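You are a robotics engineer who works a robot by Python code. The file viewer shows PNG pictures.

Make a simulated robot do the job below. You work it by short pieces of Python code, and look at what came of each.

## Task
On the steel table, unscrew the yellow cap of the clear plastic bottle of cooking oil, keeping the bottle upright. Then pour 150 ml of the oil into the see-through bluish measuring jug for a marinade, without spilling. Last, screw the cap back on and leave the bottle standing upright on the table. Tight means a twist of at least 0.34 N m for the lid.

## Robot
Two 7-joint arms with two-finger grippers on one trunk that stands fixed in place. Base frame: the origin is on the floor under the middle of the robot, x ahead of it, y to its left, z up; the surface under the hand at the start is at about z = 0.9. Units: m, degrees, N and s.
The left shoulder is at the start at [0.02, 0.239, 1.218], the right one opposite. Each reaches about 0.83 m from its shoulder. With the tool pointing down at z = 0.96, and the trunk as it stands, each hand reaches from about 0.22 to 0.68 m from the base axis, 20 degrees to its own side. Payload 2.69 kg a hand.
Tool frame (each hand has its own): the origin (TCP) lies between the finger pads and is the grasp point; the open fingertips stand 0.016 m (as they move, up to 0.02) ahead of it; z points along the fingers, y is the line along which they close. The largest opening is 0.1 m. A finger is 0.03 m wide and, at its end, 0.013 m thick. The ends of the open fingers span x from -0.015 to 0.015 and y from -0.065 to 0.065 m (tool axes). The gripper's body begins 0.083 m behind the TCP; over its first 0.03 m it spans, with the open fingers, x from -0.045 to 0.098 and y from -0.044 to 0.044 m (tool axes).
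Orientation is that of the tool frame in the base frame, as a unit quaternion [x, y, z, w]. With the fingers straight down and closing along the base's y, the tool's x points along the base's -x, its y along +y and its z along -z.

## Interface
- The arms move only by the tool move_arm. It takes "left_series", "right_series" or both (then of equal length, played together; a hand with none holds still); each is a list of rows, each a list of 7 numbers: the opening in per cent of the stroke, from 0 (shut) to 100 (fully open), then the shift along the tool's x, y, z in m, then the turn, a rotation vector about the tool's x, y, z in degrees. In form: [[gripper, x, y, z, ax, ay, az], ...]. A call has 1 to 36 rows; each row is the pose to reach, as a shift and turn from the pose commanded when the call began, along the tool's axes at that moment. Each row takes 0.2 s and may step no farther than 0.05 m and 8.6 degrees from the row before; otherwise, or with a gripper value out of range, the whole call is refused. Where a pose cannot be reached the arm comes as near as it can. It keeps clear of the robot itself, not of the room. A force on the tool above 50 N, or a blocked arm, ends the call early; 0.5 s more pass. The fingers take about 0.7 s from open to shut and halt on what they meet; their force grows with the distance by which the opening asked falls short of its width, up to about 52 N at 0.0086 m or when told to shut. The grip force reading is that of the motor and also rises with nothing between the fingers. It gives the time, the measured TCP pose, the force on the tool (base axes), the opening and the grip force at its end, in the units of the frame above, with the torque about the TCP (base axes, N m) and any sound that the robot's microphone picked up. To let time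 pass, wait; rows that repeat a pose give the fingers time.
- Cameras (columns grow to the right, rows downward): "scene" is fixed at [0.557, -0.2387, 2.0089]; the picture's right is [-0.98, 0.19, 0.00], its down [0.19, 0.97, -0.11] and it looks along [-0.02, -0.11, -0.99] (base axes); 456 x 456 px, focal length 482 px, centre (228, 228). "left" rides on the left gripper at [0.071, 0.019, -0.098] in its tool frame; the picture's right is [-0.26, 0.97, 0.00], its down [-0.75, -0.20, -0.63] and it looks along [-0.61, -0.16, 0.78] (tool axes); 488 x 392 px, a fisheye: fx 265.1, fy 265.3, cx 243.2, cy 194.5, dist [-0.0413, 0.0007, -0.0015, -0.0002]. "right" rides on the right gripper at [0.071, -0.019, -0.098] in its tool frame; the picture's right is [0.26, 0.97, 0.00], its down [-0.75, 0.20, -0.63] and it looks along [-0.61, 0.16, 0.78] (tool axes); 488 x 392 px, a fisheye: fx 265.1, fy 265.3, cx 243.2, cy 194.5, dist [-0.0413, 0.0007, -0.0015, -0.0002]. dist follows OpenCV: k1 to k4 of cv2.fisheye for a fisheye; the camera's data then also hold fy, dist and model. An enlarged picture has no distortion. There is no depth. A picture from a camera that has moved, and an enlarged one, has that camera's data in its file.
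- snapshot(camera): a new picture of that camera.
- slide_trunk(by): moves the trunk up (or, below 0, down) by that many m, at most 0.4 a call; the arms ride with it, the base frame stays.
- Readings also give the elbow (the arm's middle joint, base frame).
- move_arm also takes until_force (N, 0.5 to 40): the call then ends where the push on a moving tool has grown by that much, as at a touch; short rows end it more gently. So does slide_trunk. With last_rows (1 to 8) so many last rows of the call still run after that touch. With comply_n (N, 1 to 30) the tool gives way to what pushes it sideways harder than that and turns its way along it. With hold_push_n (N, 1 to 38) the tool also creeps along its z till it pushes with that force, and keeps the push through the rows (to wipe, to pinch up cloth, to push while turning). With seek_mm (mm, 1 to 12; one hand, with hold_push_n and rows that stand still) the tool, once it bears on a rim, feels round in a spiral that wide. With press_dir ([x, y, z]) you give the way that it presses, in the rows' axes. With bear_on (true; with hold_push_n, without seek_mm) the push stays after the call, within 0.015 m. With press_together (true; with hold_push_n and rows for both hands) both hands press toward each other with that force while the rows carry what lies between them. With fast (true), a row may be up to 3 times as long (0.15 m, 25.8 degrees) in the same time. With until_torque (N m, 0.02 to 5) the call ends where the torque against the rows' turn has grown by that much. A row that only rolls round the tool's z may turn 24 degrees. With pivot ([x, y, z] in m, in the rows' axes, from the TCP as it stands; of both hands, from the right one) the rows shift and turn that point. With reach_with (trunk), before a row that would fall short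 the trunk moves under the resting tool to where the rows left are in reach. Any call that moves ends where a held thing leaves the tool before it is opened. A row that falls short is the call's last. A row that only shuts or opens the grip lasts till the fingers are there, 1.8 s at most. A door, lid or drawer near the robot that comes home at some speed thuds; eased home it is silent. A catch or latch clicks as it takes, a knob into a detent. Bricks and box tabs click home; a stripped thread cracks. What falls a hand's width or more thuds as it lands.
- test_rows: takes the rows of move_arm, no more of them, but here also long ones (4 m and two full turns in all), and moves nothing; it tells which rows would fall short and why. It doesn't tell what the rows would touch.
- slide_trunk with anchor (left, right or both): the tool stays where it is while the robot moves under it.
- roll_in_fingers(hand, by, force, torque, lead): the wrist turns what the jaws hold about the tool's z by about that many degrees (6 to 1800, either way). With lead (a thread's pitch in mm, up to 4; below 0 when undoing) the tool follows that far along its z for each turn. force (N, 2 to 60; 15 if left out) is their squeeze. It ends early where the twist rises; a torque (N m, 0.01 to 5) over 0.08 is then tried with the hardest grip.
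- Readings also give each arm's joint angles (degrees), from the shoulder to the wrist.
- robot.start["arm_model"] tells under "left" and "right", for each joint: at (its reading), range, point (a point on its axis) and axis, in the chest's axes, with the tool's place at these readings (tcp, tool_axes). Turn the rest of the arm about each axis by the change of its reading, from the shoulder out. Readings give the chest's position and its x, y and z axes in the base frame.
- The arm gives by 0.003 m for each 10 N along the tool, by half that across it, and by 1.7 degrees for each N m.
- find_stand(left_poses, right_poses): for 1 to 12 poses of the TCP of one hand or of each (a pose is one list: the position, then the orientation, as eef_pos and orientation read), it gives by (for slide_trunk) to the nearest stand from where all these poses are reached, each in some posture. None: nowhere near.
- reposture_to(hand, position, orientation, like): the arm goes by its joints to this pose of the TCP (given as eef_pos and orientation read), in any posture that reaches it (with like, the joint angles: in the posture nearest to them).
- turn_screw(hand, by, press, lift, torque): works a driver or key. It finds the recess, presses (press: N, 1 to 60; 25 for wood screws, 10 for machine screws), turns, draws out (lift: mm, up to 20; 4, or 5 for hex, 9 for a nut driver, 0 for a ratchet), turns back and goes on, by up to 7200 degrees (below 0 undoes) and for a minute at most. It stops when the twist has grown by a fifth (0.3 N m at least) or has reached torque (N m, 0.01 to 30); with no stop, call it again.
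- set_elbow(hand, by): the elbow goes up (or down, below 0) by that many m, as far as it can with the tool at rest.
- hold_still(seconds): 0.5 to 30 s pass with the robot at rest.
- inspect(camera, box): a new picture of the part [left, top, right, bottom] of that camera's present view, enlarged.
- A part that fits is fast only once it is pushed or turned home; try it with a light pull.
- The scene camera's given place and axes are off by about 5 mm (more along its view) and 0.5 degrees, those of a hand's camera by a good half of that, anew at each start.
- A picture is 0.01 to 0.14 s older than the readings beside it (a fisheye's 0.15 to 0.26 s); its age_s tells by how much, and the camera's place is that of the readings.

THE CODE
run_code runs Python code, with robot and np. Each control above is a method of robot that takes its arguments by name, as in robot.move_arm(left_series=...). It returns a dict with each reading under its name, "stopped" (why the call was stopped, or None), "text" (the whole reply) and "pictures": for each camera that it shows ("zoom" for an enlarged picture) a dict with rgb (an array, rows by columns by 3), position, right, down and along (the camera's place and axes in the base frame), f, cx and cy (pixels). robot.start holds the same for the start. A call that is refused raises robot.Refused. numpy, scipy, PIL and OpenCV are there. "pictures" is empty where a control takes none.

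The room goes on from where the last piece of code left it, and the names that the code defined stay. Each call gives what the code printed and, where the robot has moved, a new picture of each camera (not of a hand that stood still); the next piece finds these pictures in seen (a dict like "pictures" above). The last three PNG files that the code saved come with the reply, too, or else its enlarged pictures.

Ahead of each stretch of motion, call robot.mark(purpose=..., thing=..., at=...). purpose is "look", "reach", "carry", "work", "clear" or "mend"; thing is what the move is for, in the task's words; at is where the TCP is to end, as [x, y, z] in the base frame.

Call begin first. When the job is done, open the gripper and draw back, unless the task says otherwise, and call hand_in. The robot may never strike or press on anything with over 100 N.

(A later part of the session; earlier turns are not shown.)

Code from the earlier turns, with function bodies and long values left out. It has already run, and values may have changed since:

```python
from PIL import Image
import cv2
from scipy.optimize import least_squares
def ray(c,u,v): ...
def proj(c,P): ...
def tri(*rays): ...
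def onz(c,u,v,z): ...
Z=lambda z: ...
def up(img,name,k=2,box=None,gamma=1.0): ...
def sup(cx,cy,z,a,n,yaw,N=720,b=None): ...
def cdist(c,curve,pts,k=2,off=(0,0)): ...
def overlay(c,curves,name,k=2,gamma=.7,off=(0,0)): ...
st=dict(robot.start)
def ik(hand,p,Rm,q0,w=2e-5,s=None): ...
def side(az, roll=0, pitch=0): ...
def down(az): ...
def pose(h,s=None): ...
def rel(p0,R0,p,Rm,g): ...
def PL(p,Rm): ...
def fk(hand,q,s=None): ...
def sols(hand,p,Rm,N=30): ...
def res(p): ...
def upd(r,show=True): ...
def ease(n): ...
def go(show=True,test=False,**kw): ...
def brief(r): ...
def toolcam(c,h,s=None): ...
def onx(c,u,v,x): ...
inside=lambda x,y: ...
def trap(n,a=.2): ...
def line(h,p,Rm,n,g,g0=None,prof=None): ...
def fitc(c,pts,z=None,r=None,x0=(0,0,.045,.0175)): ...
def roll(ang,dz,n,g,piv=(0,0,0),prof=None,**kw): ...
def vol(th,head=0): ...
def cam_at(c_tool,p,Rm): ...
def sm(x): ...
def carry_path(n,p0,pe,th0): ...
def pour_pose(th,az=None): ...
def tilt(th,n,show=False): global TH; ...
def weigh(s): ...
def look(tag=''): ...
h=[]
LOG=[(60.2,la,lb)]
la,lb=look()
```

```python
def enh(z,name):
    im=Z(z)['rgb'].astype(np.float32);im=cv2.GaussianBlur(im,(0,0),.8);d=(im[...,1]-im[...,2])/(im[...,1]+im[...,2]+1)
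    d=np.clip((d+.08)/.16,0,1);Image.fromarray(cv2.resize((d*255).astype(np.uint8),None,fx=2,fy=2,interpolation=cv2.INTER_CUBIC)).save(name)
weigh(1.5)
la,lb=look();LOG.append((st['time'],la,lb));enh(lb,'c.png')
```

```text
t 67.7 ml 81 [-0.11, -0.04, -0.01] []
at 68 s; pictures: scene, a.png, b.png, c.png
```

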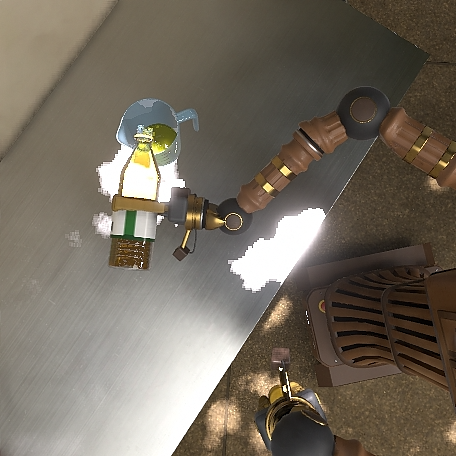

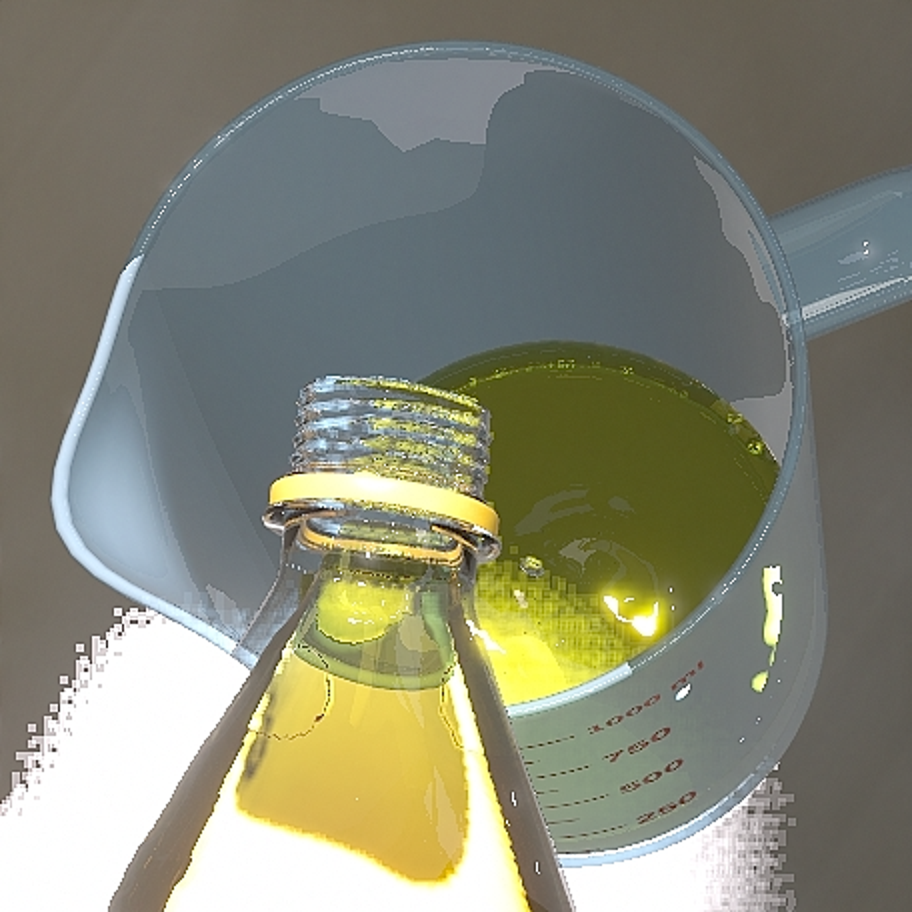

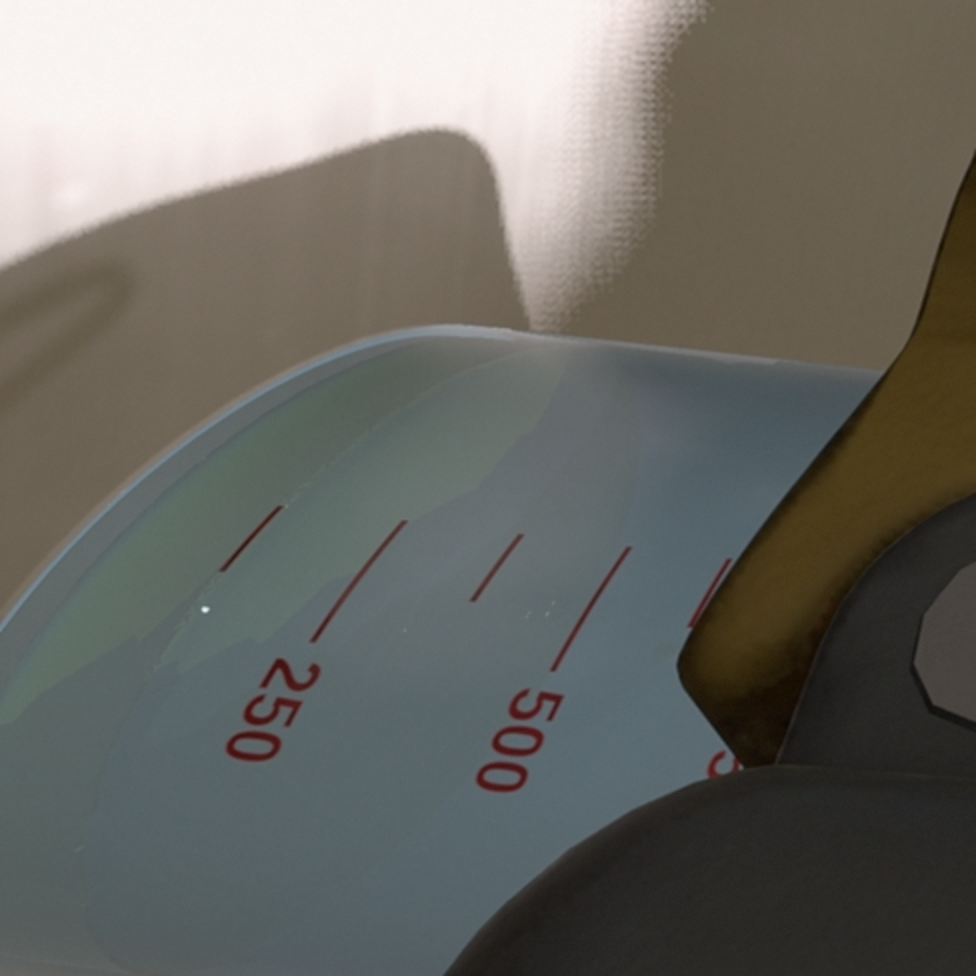

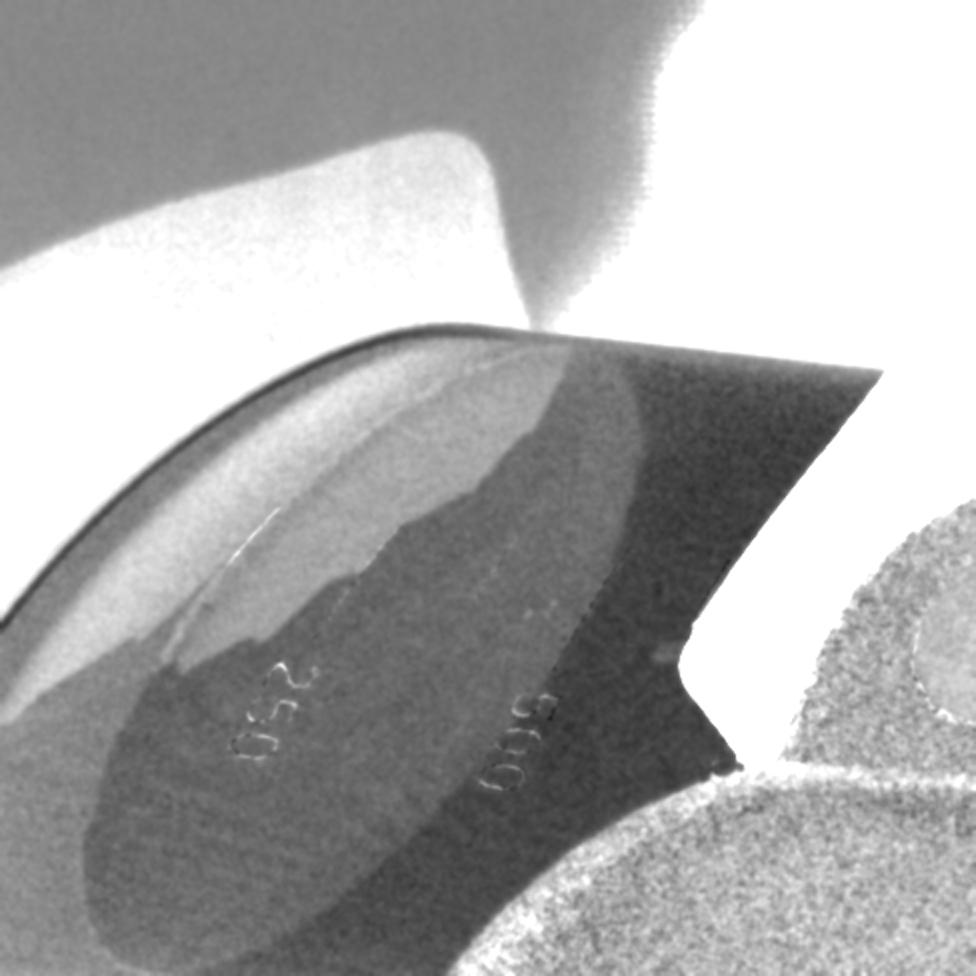

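```python
LEV=[(292,501),(335,463),(385,418),(450,378),(520,352),(160,668),(120,745),(95,815),(84,875),(95,935),(600,352),(630,390),(643,450),(630,520),(600,590),(555,665),(500,740),(430,822),(350,890),(270,945),(190,970)]
OB=[(0,695),(40,632),(100,562),(170,497),(240,438),(310,388),(380,352),(440,339)]
MK={125:[(282,507),(222,572)],250:[(407,521),(313,642)],375:[(522,535),(472,602)],500:[(630,547),(554,671)],625:[(727,560)]}
cJ=Z(lb)
def hV(V,r0,k): return ((3*k*V*1e-6/np.pi+r0**3)**(1/3)-r0)/k
def res(p,wb):
    cx,cy,z0,r0,k,w,V=p;h=hV(V,r0,k)
    o=[cdist(cJ,sup(cx,cy,z0+h,r0+k*h,2,0),LEV),wb*cdist(cJ,sup(cx,cy,z0,r0,2,0),OB),[(k-.065)*300]]
    for m_,pts in MK.items():
        h=hV(m_,r0,k);o.append(2*cdist(cJ,sup(cx,cy,z0+h,r0+k*h+w,2,0),pts))
    return np.concatenate(o)
for wb in(0,1):
    f=least_squares(res,[.64,-.575,.905,.05,.065,.002,120],x_scale=[.01,.01,.01,.01,.05,.003,50],args=(wb,));print(f.x,np.std(f.fun))
JF=f.x
weigh(1.0)
la,lb=look();LOG.append((st['time'],la,lb));enh(lb,'c.png')
def lev(V): h=hV(V,JF[3],JF[4]);return sup(JF[0],JF[1],JF[2]+h,JF[3]+JF[4]*h,2,0)
def ticks(V,z,name='c.png'):
    im=np.array(Image.open(name).convert('RGB'))
    for u,v in proj(Z(z),lev(V)[::20])*2: cv2.circle(im,(int(round(u)),int(round(v))),1,(255,0,0),-1)
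    Image.fromarray(im).save(name)
ticks(150,lb)
```

```text
[  0.6383  -0.5744   0.9008   0.0476   0.0662  -0.0025 144.643 ] 1.0077037394365207
[  0.6383  -0.5761   0.9043   0.0482   0.0661   0.003  114.1857] 1.1804124156845925
t 70.7 ml 113 [-0.12, -0.05, 0.01] []
at 71 s; pictures: scene, a.png, b.png, c.png
```

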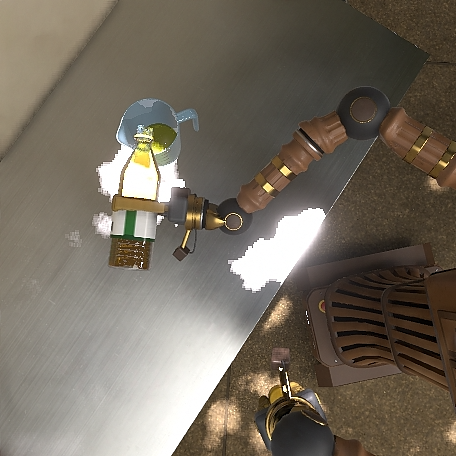

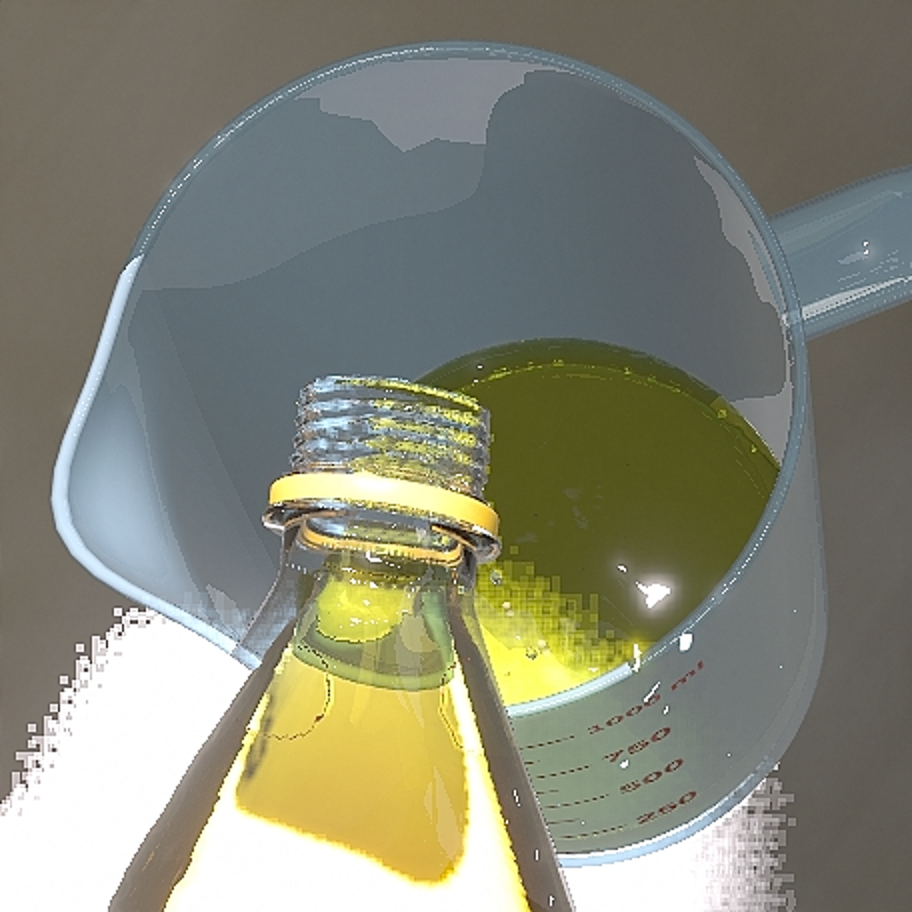

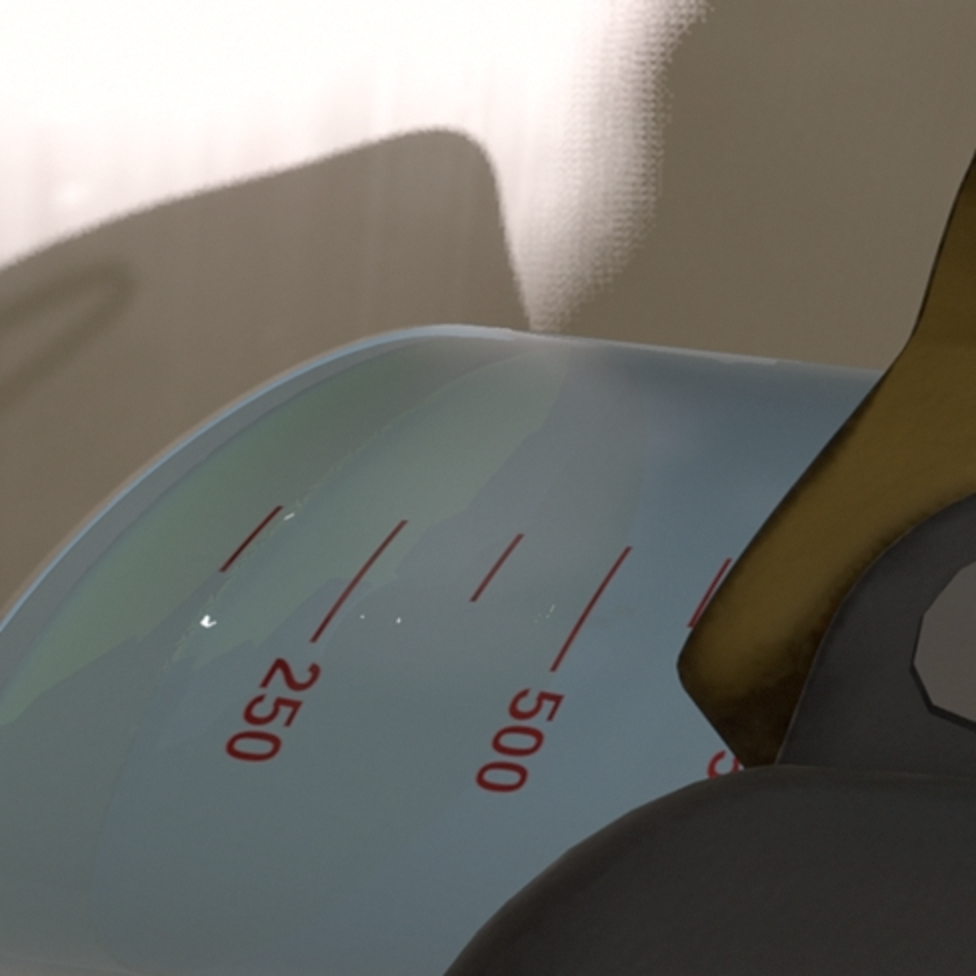

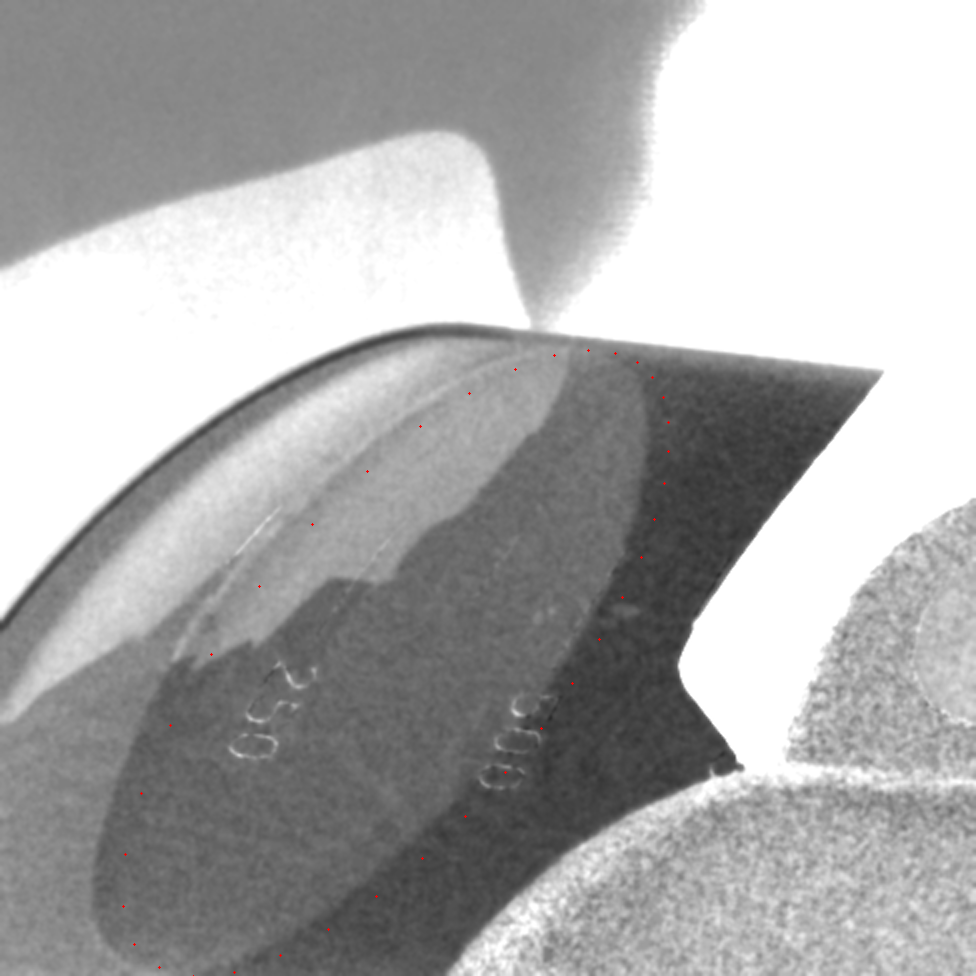

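```python
tilt(87.0,2)
weigh(1.0)
la,lb=look();LOG.append((st['time'],la,lb));enh(lb,'c.png')
from scipy.ndimage import map_coordinates
def redc(z):
    im=Z(z)['rgb'].astype(float);m=np.clip(im[...,0]-im[...,1]-15,0,None);m[:225]=0;m[:,325:]=0;m[:,:95]=0;m[410:]=0;m[:240,:120]=0
    yy,xx=np.mgrid[:488,:488];return np.array([(m*xx).sum(),(m*yy).sum()])/m.sum()
ref_c=redc(LOG[2][2])
def level(z):
    im=cv2.GaussianBlur(Z(z)['rgb'].astype(np.float32),(0,0),.8);d=(im[...,1]-im[...,2])/(im[...,1]+im[...,2]+1)
    off=redc(z)-ref_c;Vs=np.arange(60,190,1.);out=[]
    q0=proj(cJ,lev(114))*2
    for sel in((q0[:,0]>300)&(q0[:,1]>800)&(q0[:,1]<900),(q0[:,0]>620)&(q0[:,1]>410)&(q0[:,1]<520),(q0[:,0]<130)&(q0[:,1]>740)&(q0[:,1]<900)):
        pr_=[map_coordinates(d,(proj(cJ,lev(V)[sel])+off-.5)[:,::-1].T,order=1).mean() for V in Vs]
        g=-np.gradient(cv2.GaussianBlur(np.array(pr_)[None],(0,0),2)[0]);out.append(Vs[g.argmax()])
    return out,off
for t,a,b in LOG: print(t,level(b))
```

```text
t 73.5 tilt 86.9 None [0.1, 0.2, -6.8]
t 74.5 ml 129 [-0.12, -0.07, -0.01] []
60.2 ([np.float64(74.0), np.float64(73.0), np.float64(72.0)], array([0.3734, 0.3647]))
64.2 ([np.float64(102.0), np.float64(98.0), np.float64(98.0)], array([0.0856, 0.937 ]))
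67.7 ([np.float64(115.0), np.float64(108.0), np.float64(114.0)], array([0., 0.]))
70.7 ([np.float64(123.0), np.float64(118.0), np.float64(126.0)], array([ 0.0667, -1.0572]))
74.5 ([np.float64(147.0), np.float64(140.0), np.float64(138.0)], array([-4.1713, -2.424 ]))
at 74 s; pictures: scene, a.png, b.png, c.png
```

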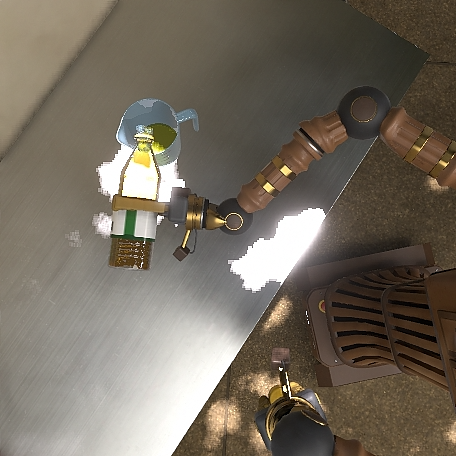

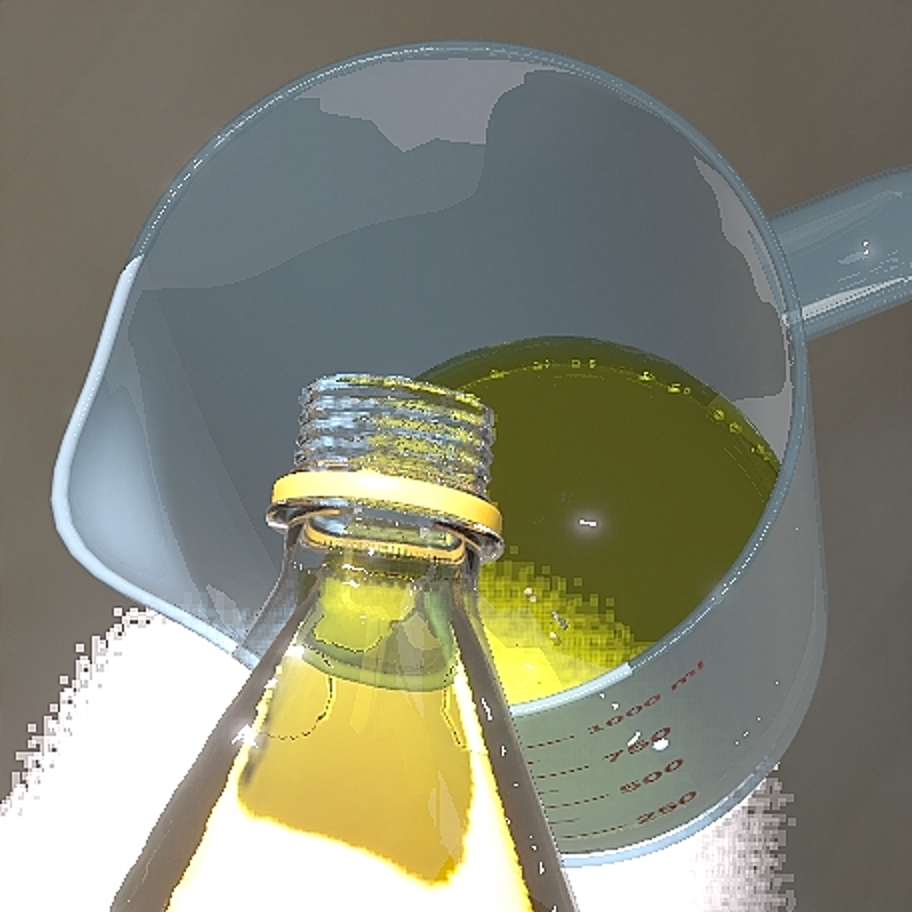

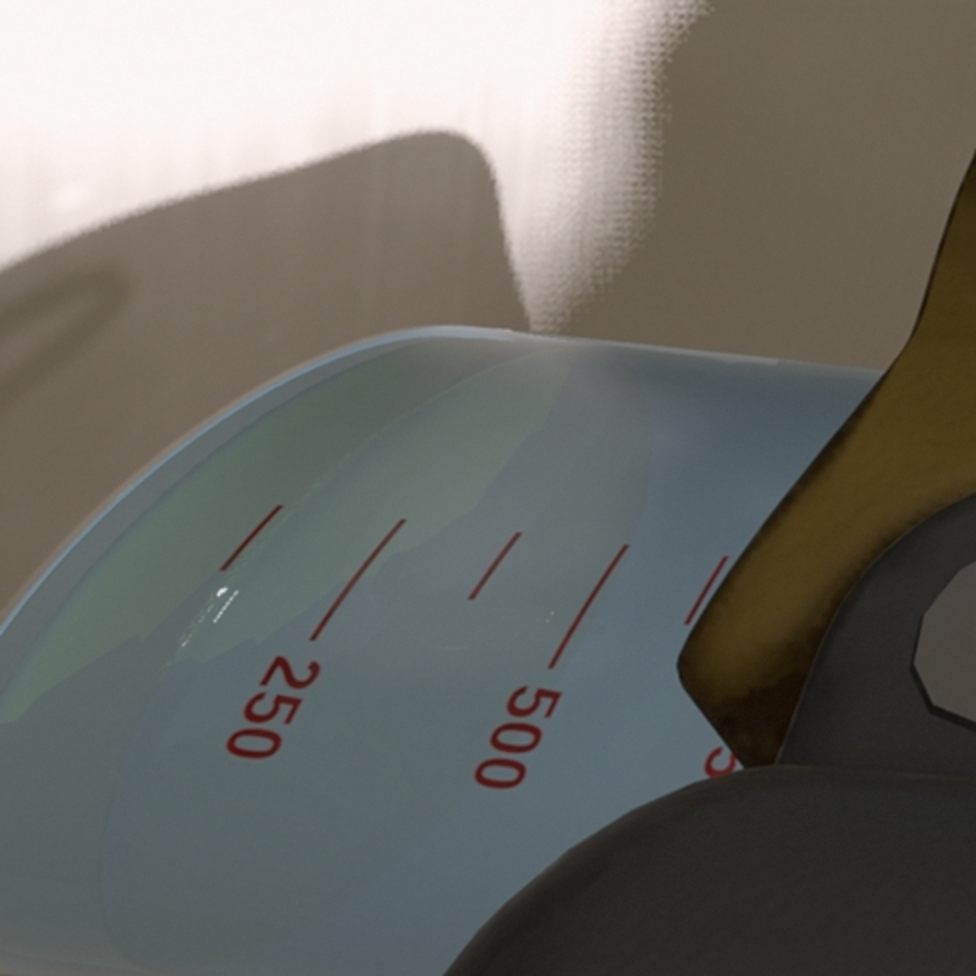

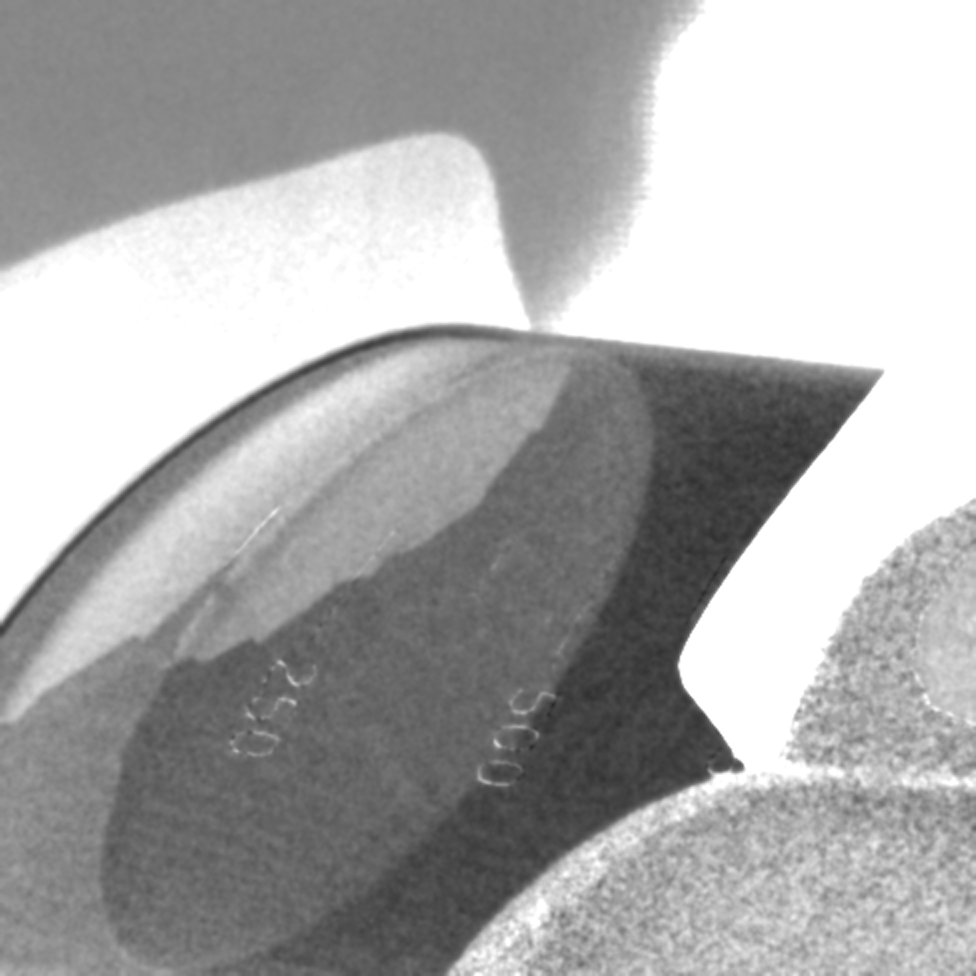

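```python
weigh(.5)
tilt(77,5)
weigh(3.0)
la,lb=look();lb=robot.inspect(camera='right',box=[0,190,100,290]);up(Z(lb)['rgb'],'b.png',gamma=.8);enh(lb,'c.png')
```

```text
t 77.0 ml 124 [-0.13, -0.07, -0.01] []
t 78.5 tilt 77.08 None [-0.4, -0.3, -5.9]
t 81.5 ml 126 [-0.18, -0.04, 0.01] []
at 81 s; pictures: scene, right, a.png, b.png, c.png
```

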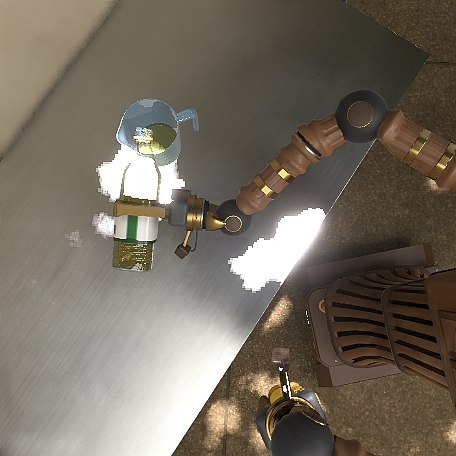

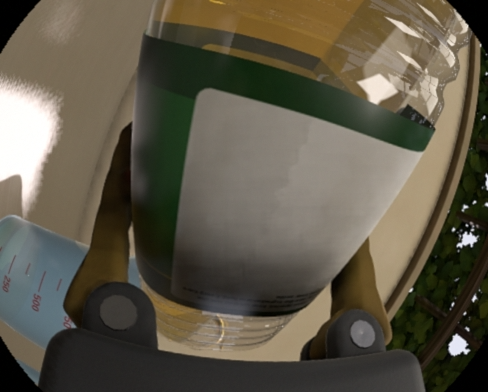

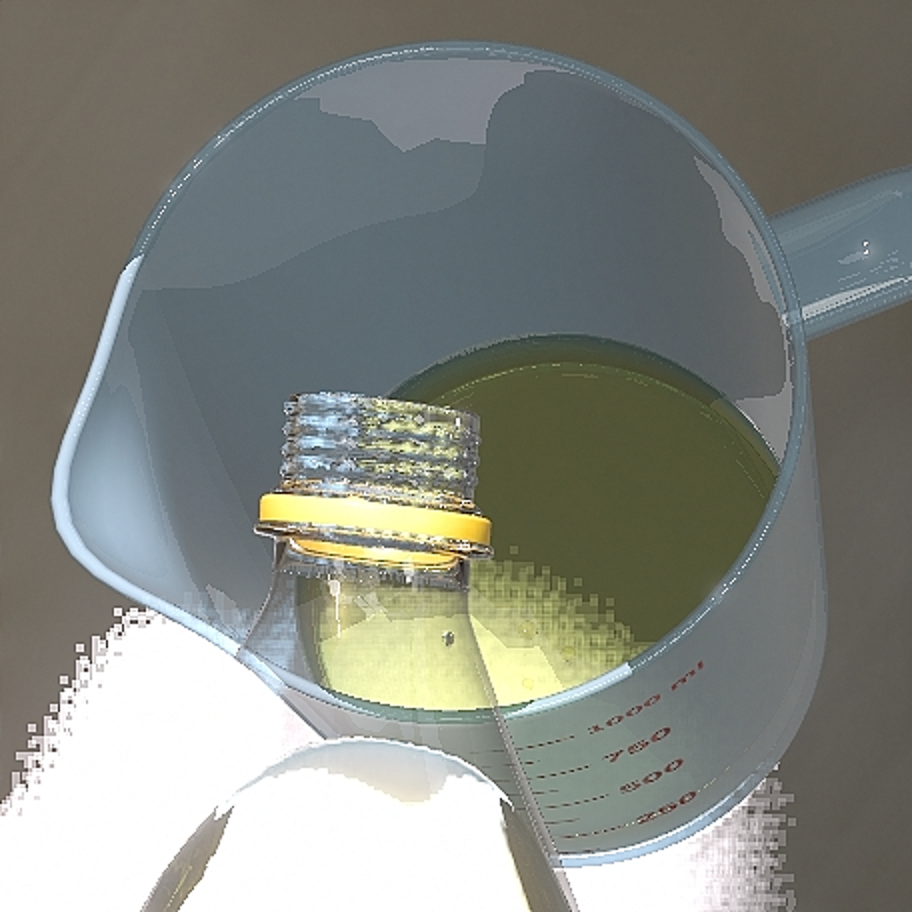

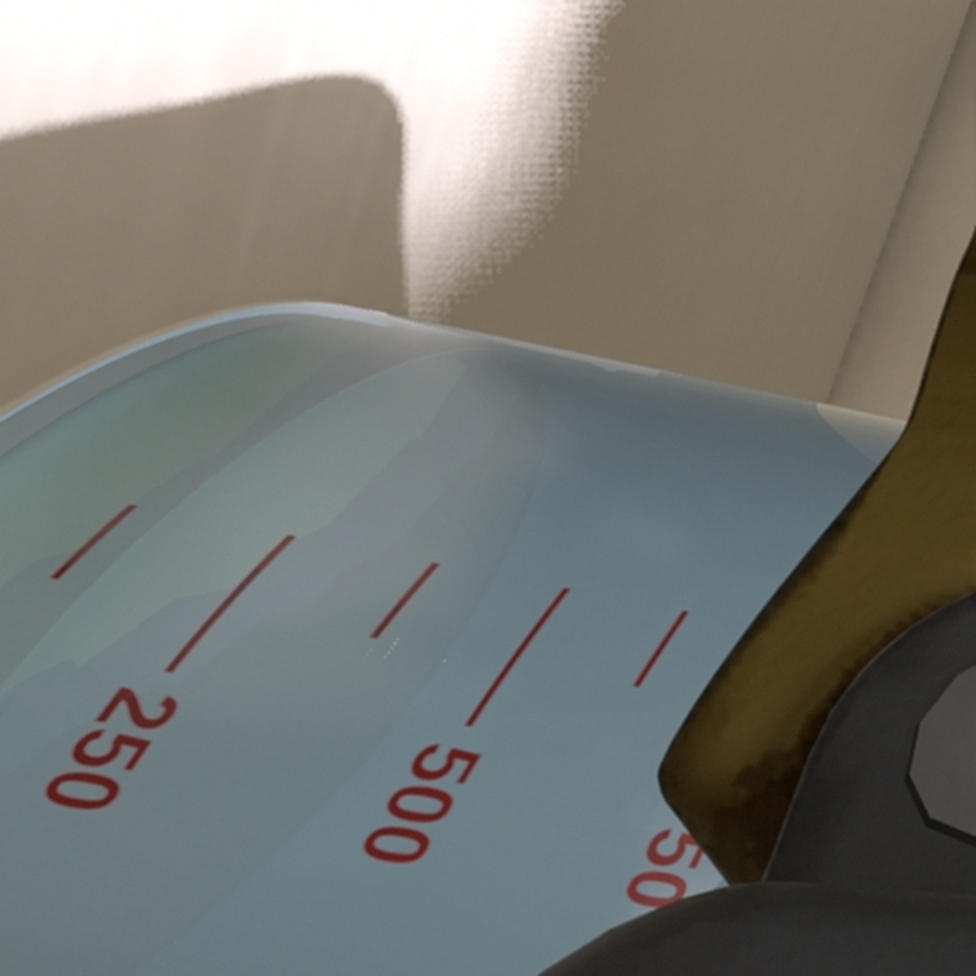

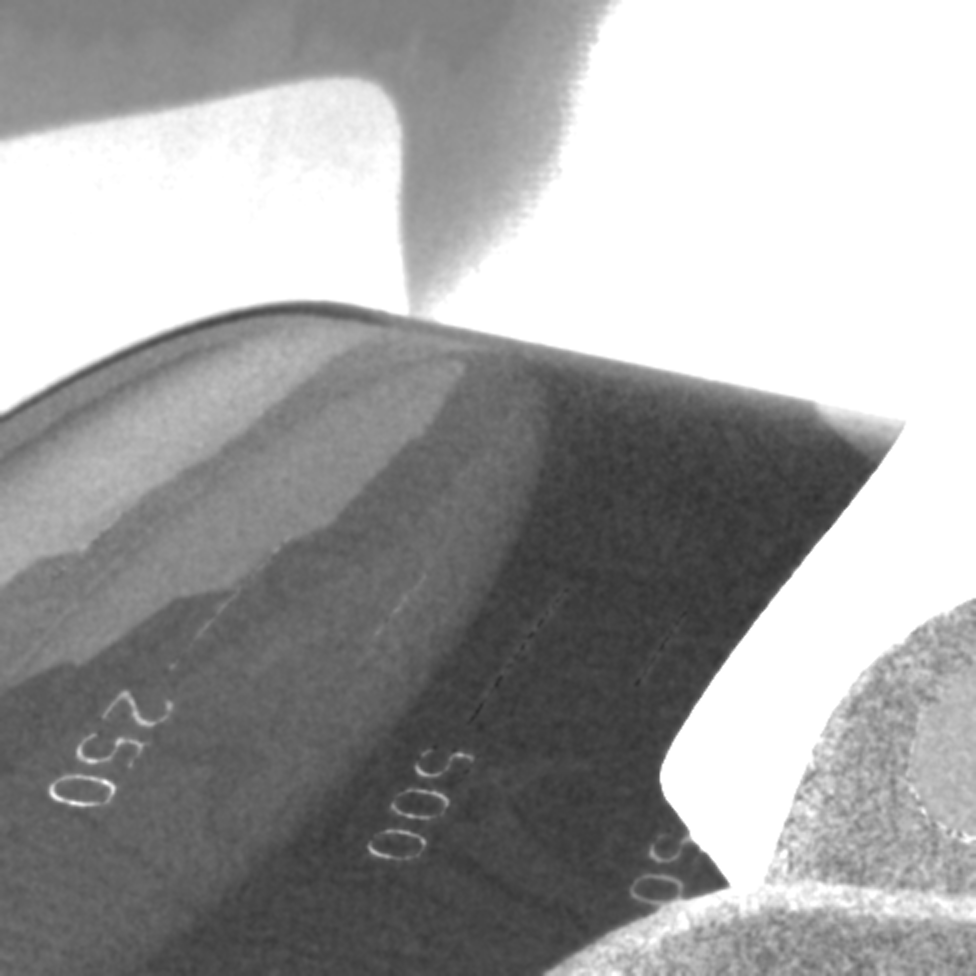

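```python
weigh(10.0);print(st['right_mean force'],st['left_mean force'])
def avgz(cam,box,n=4):
    zs_=[robot.inspect(camera=cam,box=box) for i in range(n)];c=dict(Z(zs_[0]));c['rgb']=np.mean([Z(z)['rgb'].astype(np.float32) for z in zs_],0);return c
def stretch(c,name,lo=1,hi=99):
    im=c['rgb'].astype(np.float32);o=np.zeros_like(im);m=(im[...,2]>im[...,0]*.95)
    for k in range(3):
        a,b=np.percentile(im[...,k][m],[lo,hi]);o[...,k]=np.clip((im[...,k]-a)/(b-a),0,1)*255
    Image.fromarray(cv2.resize(o.astype(np.uint8),None,fx=2,fy=2,interpolation=cv2.INTER_CUBIC)).save(name)
m1=avgz('right',[0,212,64,276]);stretch(m1,'a.png')
m2=avgz('scene',[135,115,185,165]);up(m2['rgb'],'b.png',gamma=.7)
```

```text
t 91.5 ml 129 [-0.21, -0.05, 0.01] []
[0.06, 0.06, -5.82] [0.04, 0.06, -0.01]
at 91 s; pictures: scene, a.png, b.png
```

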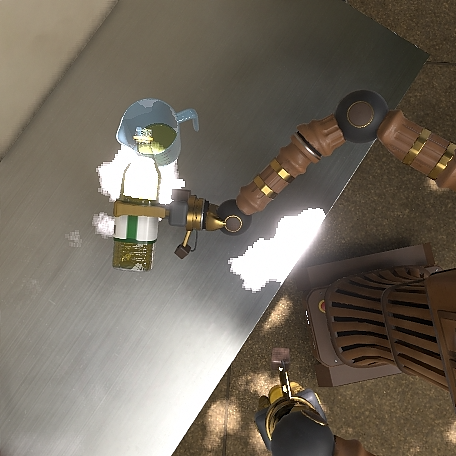

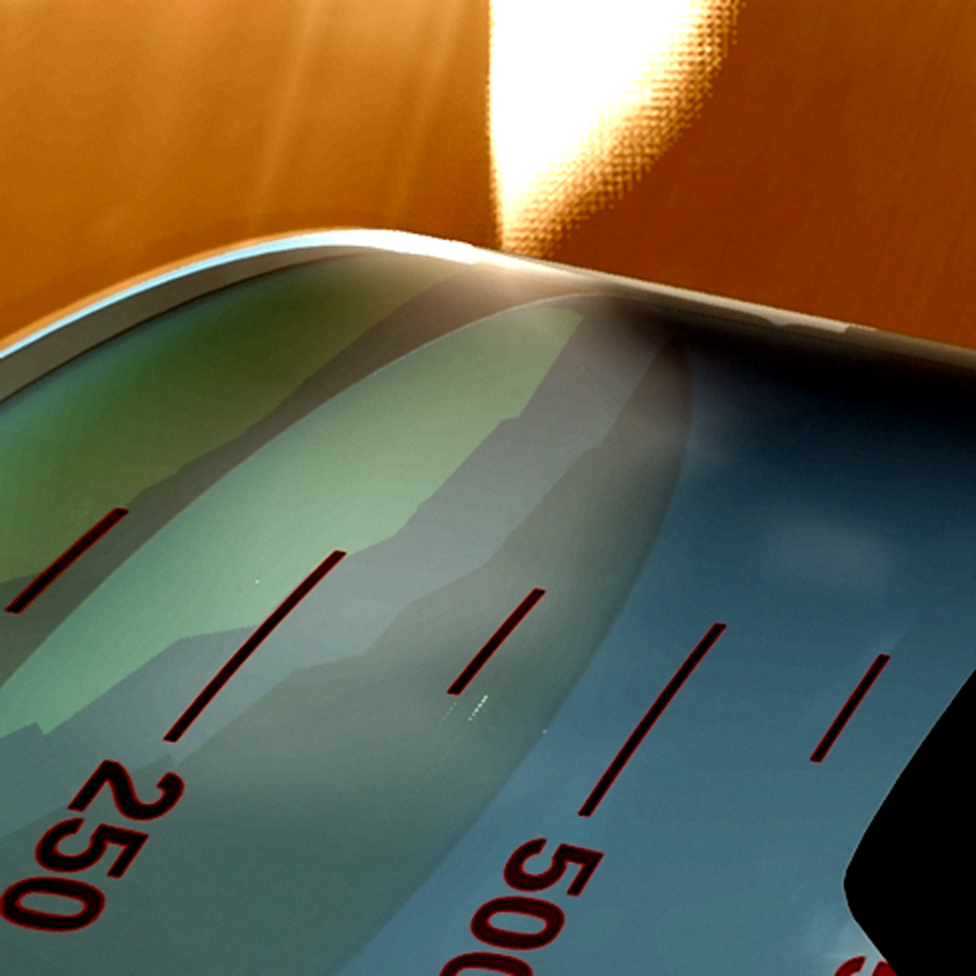

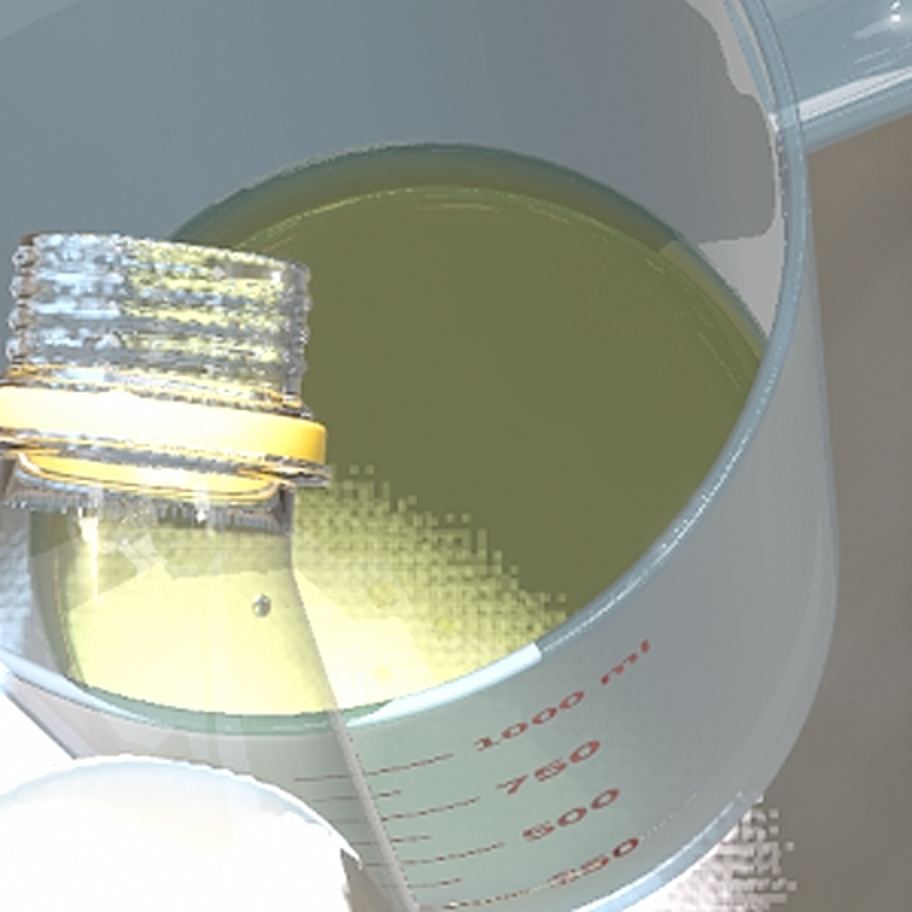

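```python
LEV2=[(0,688),(60,620),(130,556),(200,499),(280,436),(360,377),(440,328),(520,301),(580,293),(688,350),(693,420),(676,500),(640,580),(590,662),(520,765),(430,872),(330,970)]
OB2=[(0,403),(70,358),(150,317),(230,282),(310,257),(370,250)]
MK2={125:[(124,510),(11,612)],250:[(342,552),(170,741)],375:[(541,590),(452,694)],500:[(722,624),(584,816)],625:[(885,656),(815,762)]}
SIL=[(520,258),(700,295),(880,331)];OUTB=[(0,348),(100,295),(200,256),(300,232),(360,229)]
def sil_r(c,cx,cy,z0,r0,k,pts):
    o=[]
    for u,v in pts:
        a,d=ray(c,u/2,v/2);P=a+np.linspace(.15,.4,2000)[:,None]*d;o.append((np.hypot(P[:,0]-cx,P[:,1]-cy)-(r0+k*(P[:,2]-z0))).min())
    return np.array(o)
def res2(p,wb,wfix):
    cx,cy,z0,r0,k,w,V=p;h=hV(V,r0,k)
    o=[cdist(m1,sup(cx,cy,z0+h,r0+k*h,2,0),LEV2),wb*cdist(m1,sup(cx,cy,z0,r0,2,0),OB2),[(k-.065)*100],[0 if wfix is None else (w-wfix)*1e5]]
    s_=sil_r(m1,cx,cy,z0,r0,k,SIL);o.append((s_-s_.mean())*5000)
    for m_,pts in MK2.items():
        h=hV(m_,r0,k);o.append(2*cdist(m1,sup(cx,cy,z0+h,r0+k*h+w,2,0),pts))
    return np.concatenate(o)
for wb,wf in((0,.002),(0,.003),(1,None)):
    f=least_squares(res2,[.64,-.575,.905,.05,.065,.002,140],x_scale=[.01,.01,.01,.01,.05,.003,50],args=(wb,wf));print(f.x,np.std(f.fun),sil_r(m1,*f.x[:5],SIL))
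J2=f.x;print(f.fun.round(1))
# scene camera: shift of the oil's far edge in each logged picture
def faredge(z):
    im=Z(z)['rgb'].astype(float);p=im[150:200,262:285,2].mean(1);g=-np.gradient(p);i=g.argmax();w=g[i-2:i+3];return 150+(w*np.arange(i-2,i+3)).sum()/w.sum(),p[10:26].round(0)
for t,a,b in LOG+[(81.5,la,lb)]: print(t,faredge(a))
stretch(m1,'a.png');im=np.array(Image.open('a.png'))
for V in(0,J2[6]):
    h=hV(V,J2[3],J2[4])
    for u,v in proj(m1,sup(J2[0],J2[1],J2[2]+h,J2[3]+J2[4]*h,2,0)[::12])*2: cv2.circle(im,(int(round(u)),int(round(v))),1,(255,255,0),-1)
Image.fromarray(im).save('a.png')
```

```text
[  0.6386  -0.5741   0.9038   0.048    0.0689   0.002  142.6758] 0.9621547169859672 [0.0014 0.0014 0.0016]
[  0.6385  -0.5744   0.9043   0.0481   0.0693   0.003  138.247 ] 0.9707507928875091 [0.0014 0.0014 0.0016]
[  0.6386  -0.5744   0.9041   0.0481   0.0686   0.0027 139.6494] 0.9901175838668432 [0.0014 0.0014 0.0015]
[ 0.2  1.5 -0.  -1.8 -1.7  0.4  2.6  0.4 -1.7 -0.9  0.   1.8  1.4  0.
  0.6 -0.2 -2.4 -0.8  0.3 -0.2  0.3  0.8 -0.3  0.4  0.  -0.3 -0.2  0.6
 -1.3  0.7  0.   0.9 -0.4  0.6 -0.7 -0.7  0.4  0.3]
60.2 (np.float64(175.39960079840318), array([91., 92., 91., 92., 91., 92., 91., 92., 92., 92., 92., 92., 92.,
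       91., 89., 72.]))
64.2 (np.float64(171.96491228070175), array([91., 91., 92., 91., 91., 91., 91., 92., 92., 91., 89., 80., 62.,
       39., 34., 30.]))
67.7 (np.float64(170.34865601869888), array([91., 91., 91., 91., 91., 91., 92., 91., 90., 87., 71., 49., 37.,
       32., 29., 32.]))
70.7 (np.float64(169.1333853354134), array([91., 91., 92., 91., 91., 91., 92., 90., 87., 63., 45., 38., 32.,
       33., 27., 26.]))
74.5 (np.float64(168.03018108651912), array([91., 91., 91., 91., 91., 91., 90., 89., 60., 44., 38., 36., 33.,
       31., 26., 25.]))
81.5 (np.float64(167.33435207823962), array([88., 88., 88., 88., 88., 85., 92., 76., 50., 51., 50., 53., 49.,
       47., 47., 43.]))
at 91 s; pictures: a.png
```

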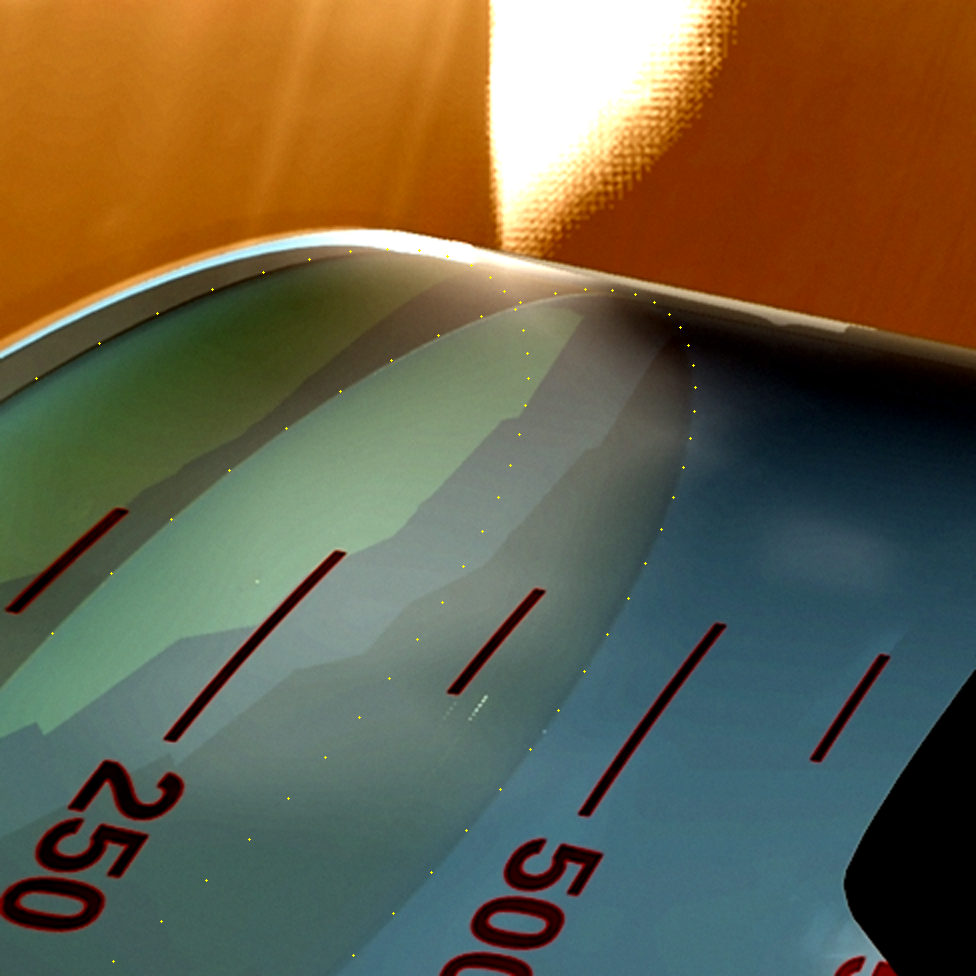

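```python
tilt(87.3,7)
weigh(1.0)
la,lb=look();print(faredge(la),122.3+(169.13-faredge(la)[0])*8.0)
```

```text
t 93.2 tilt 87.24 None [0.2, -0.1, -6.4]
t 94.2 ml 141 [-0.11, -0.09, -0.03] []
(np.float64(165.14001207000604), array([91., 92., 82., 80., 81., 64., 49., 46., 44., 42., 36., 34., 31.,
       28., 26., 24.])) 154.21990343995168
at 94 s; pictures: scene, right, a.png, b.png
```

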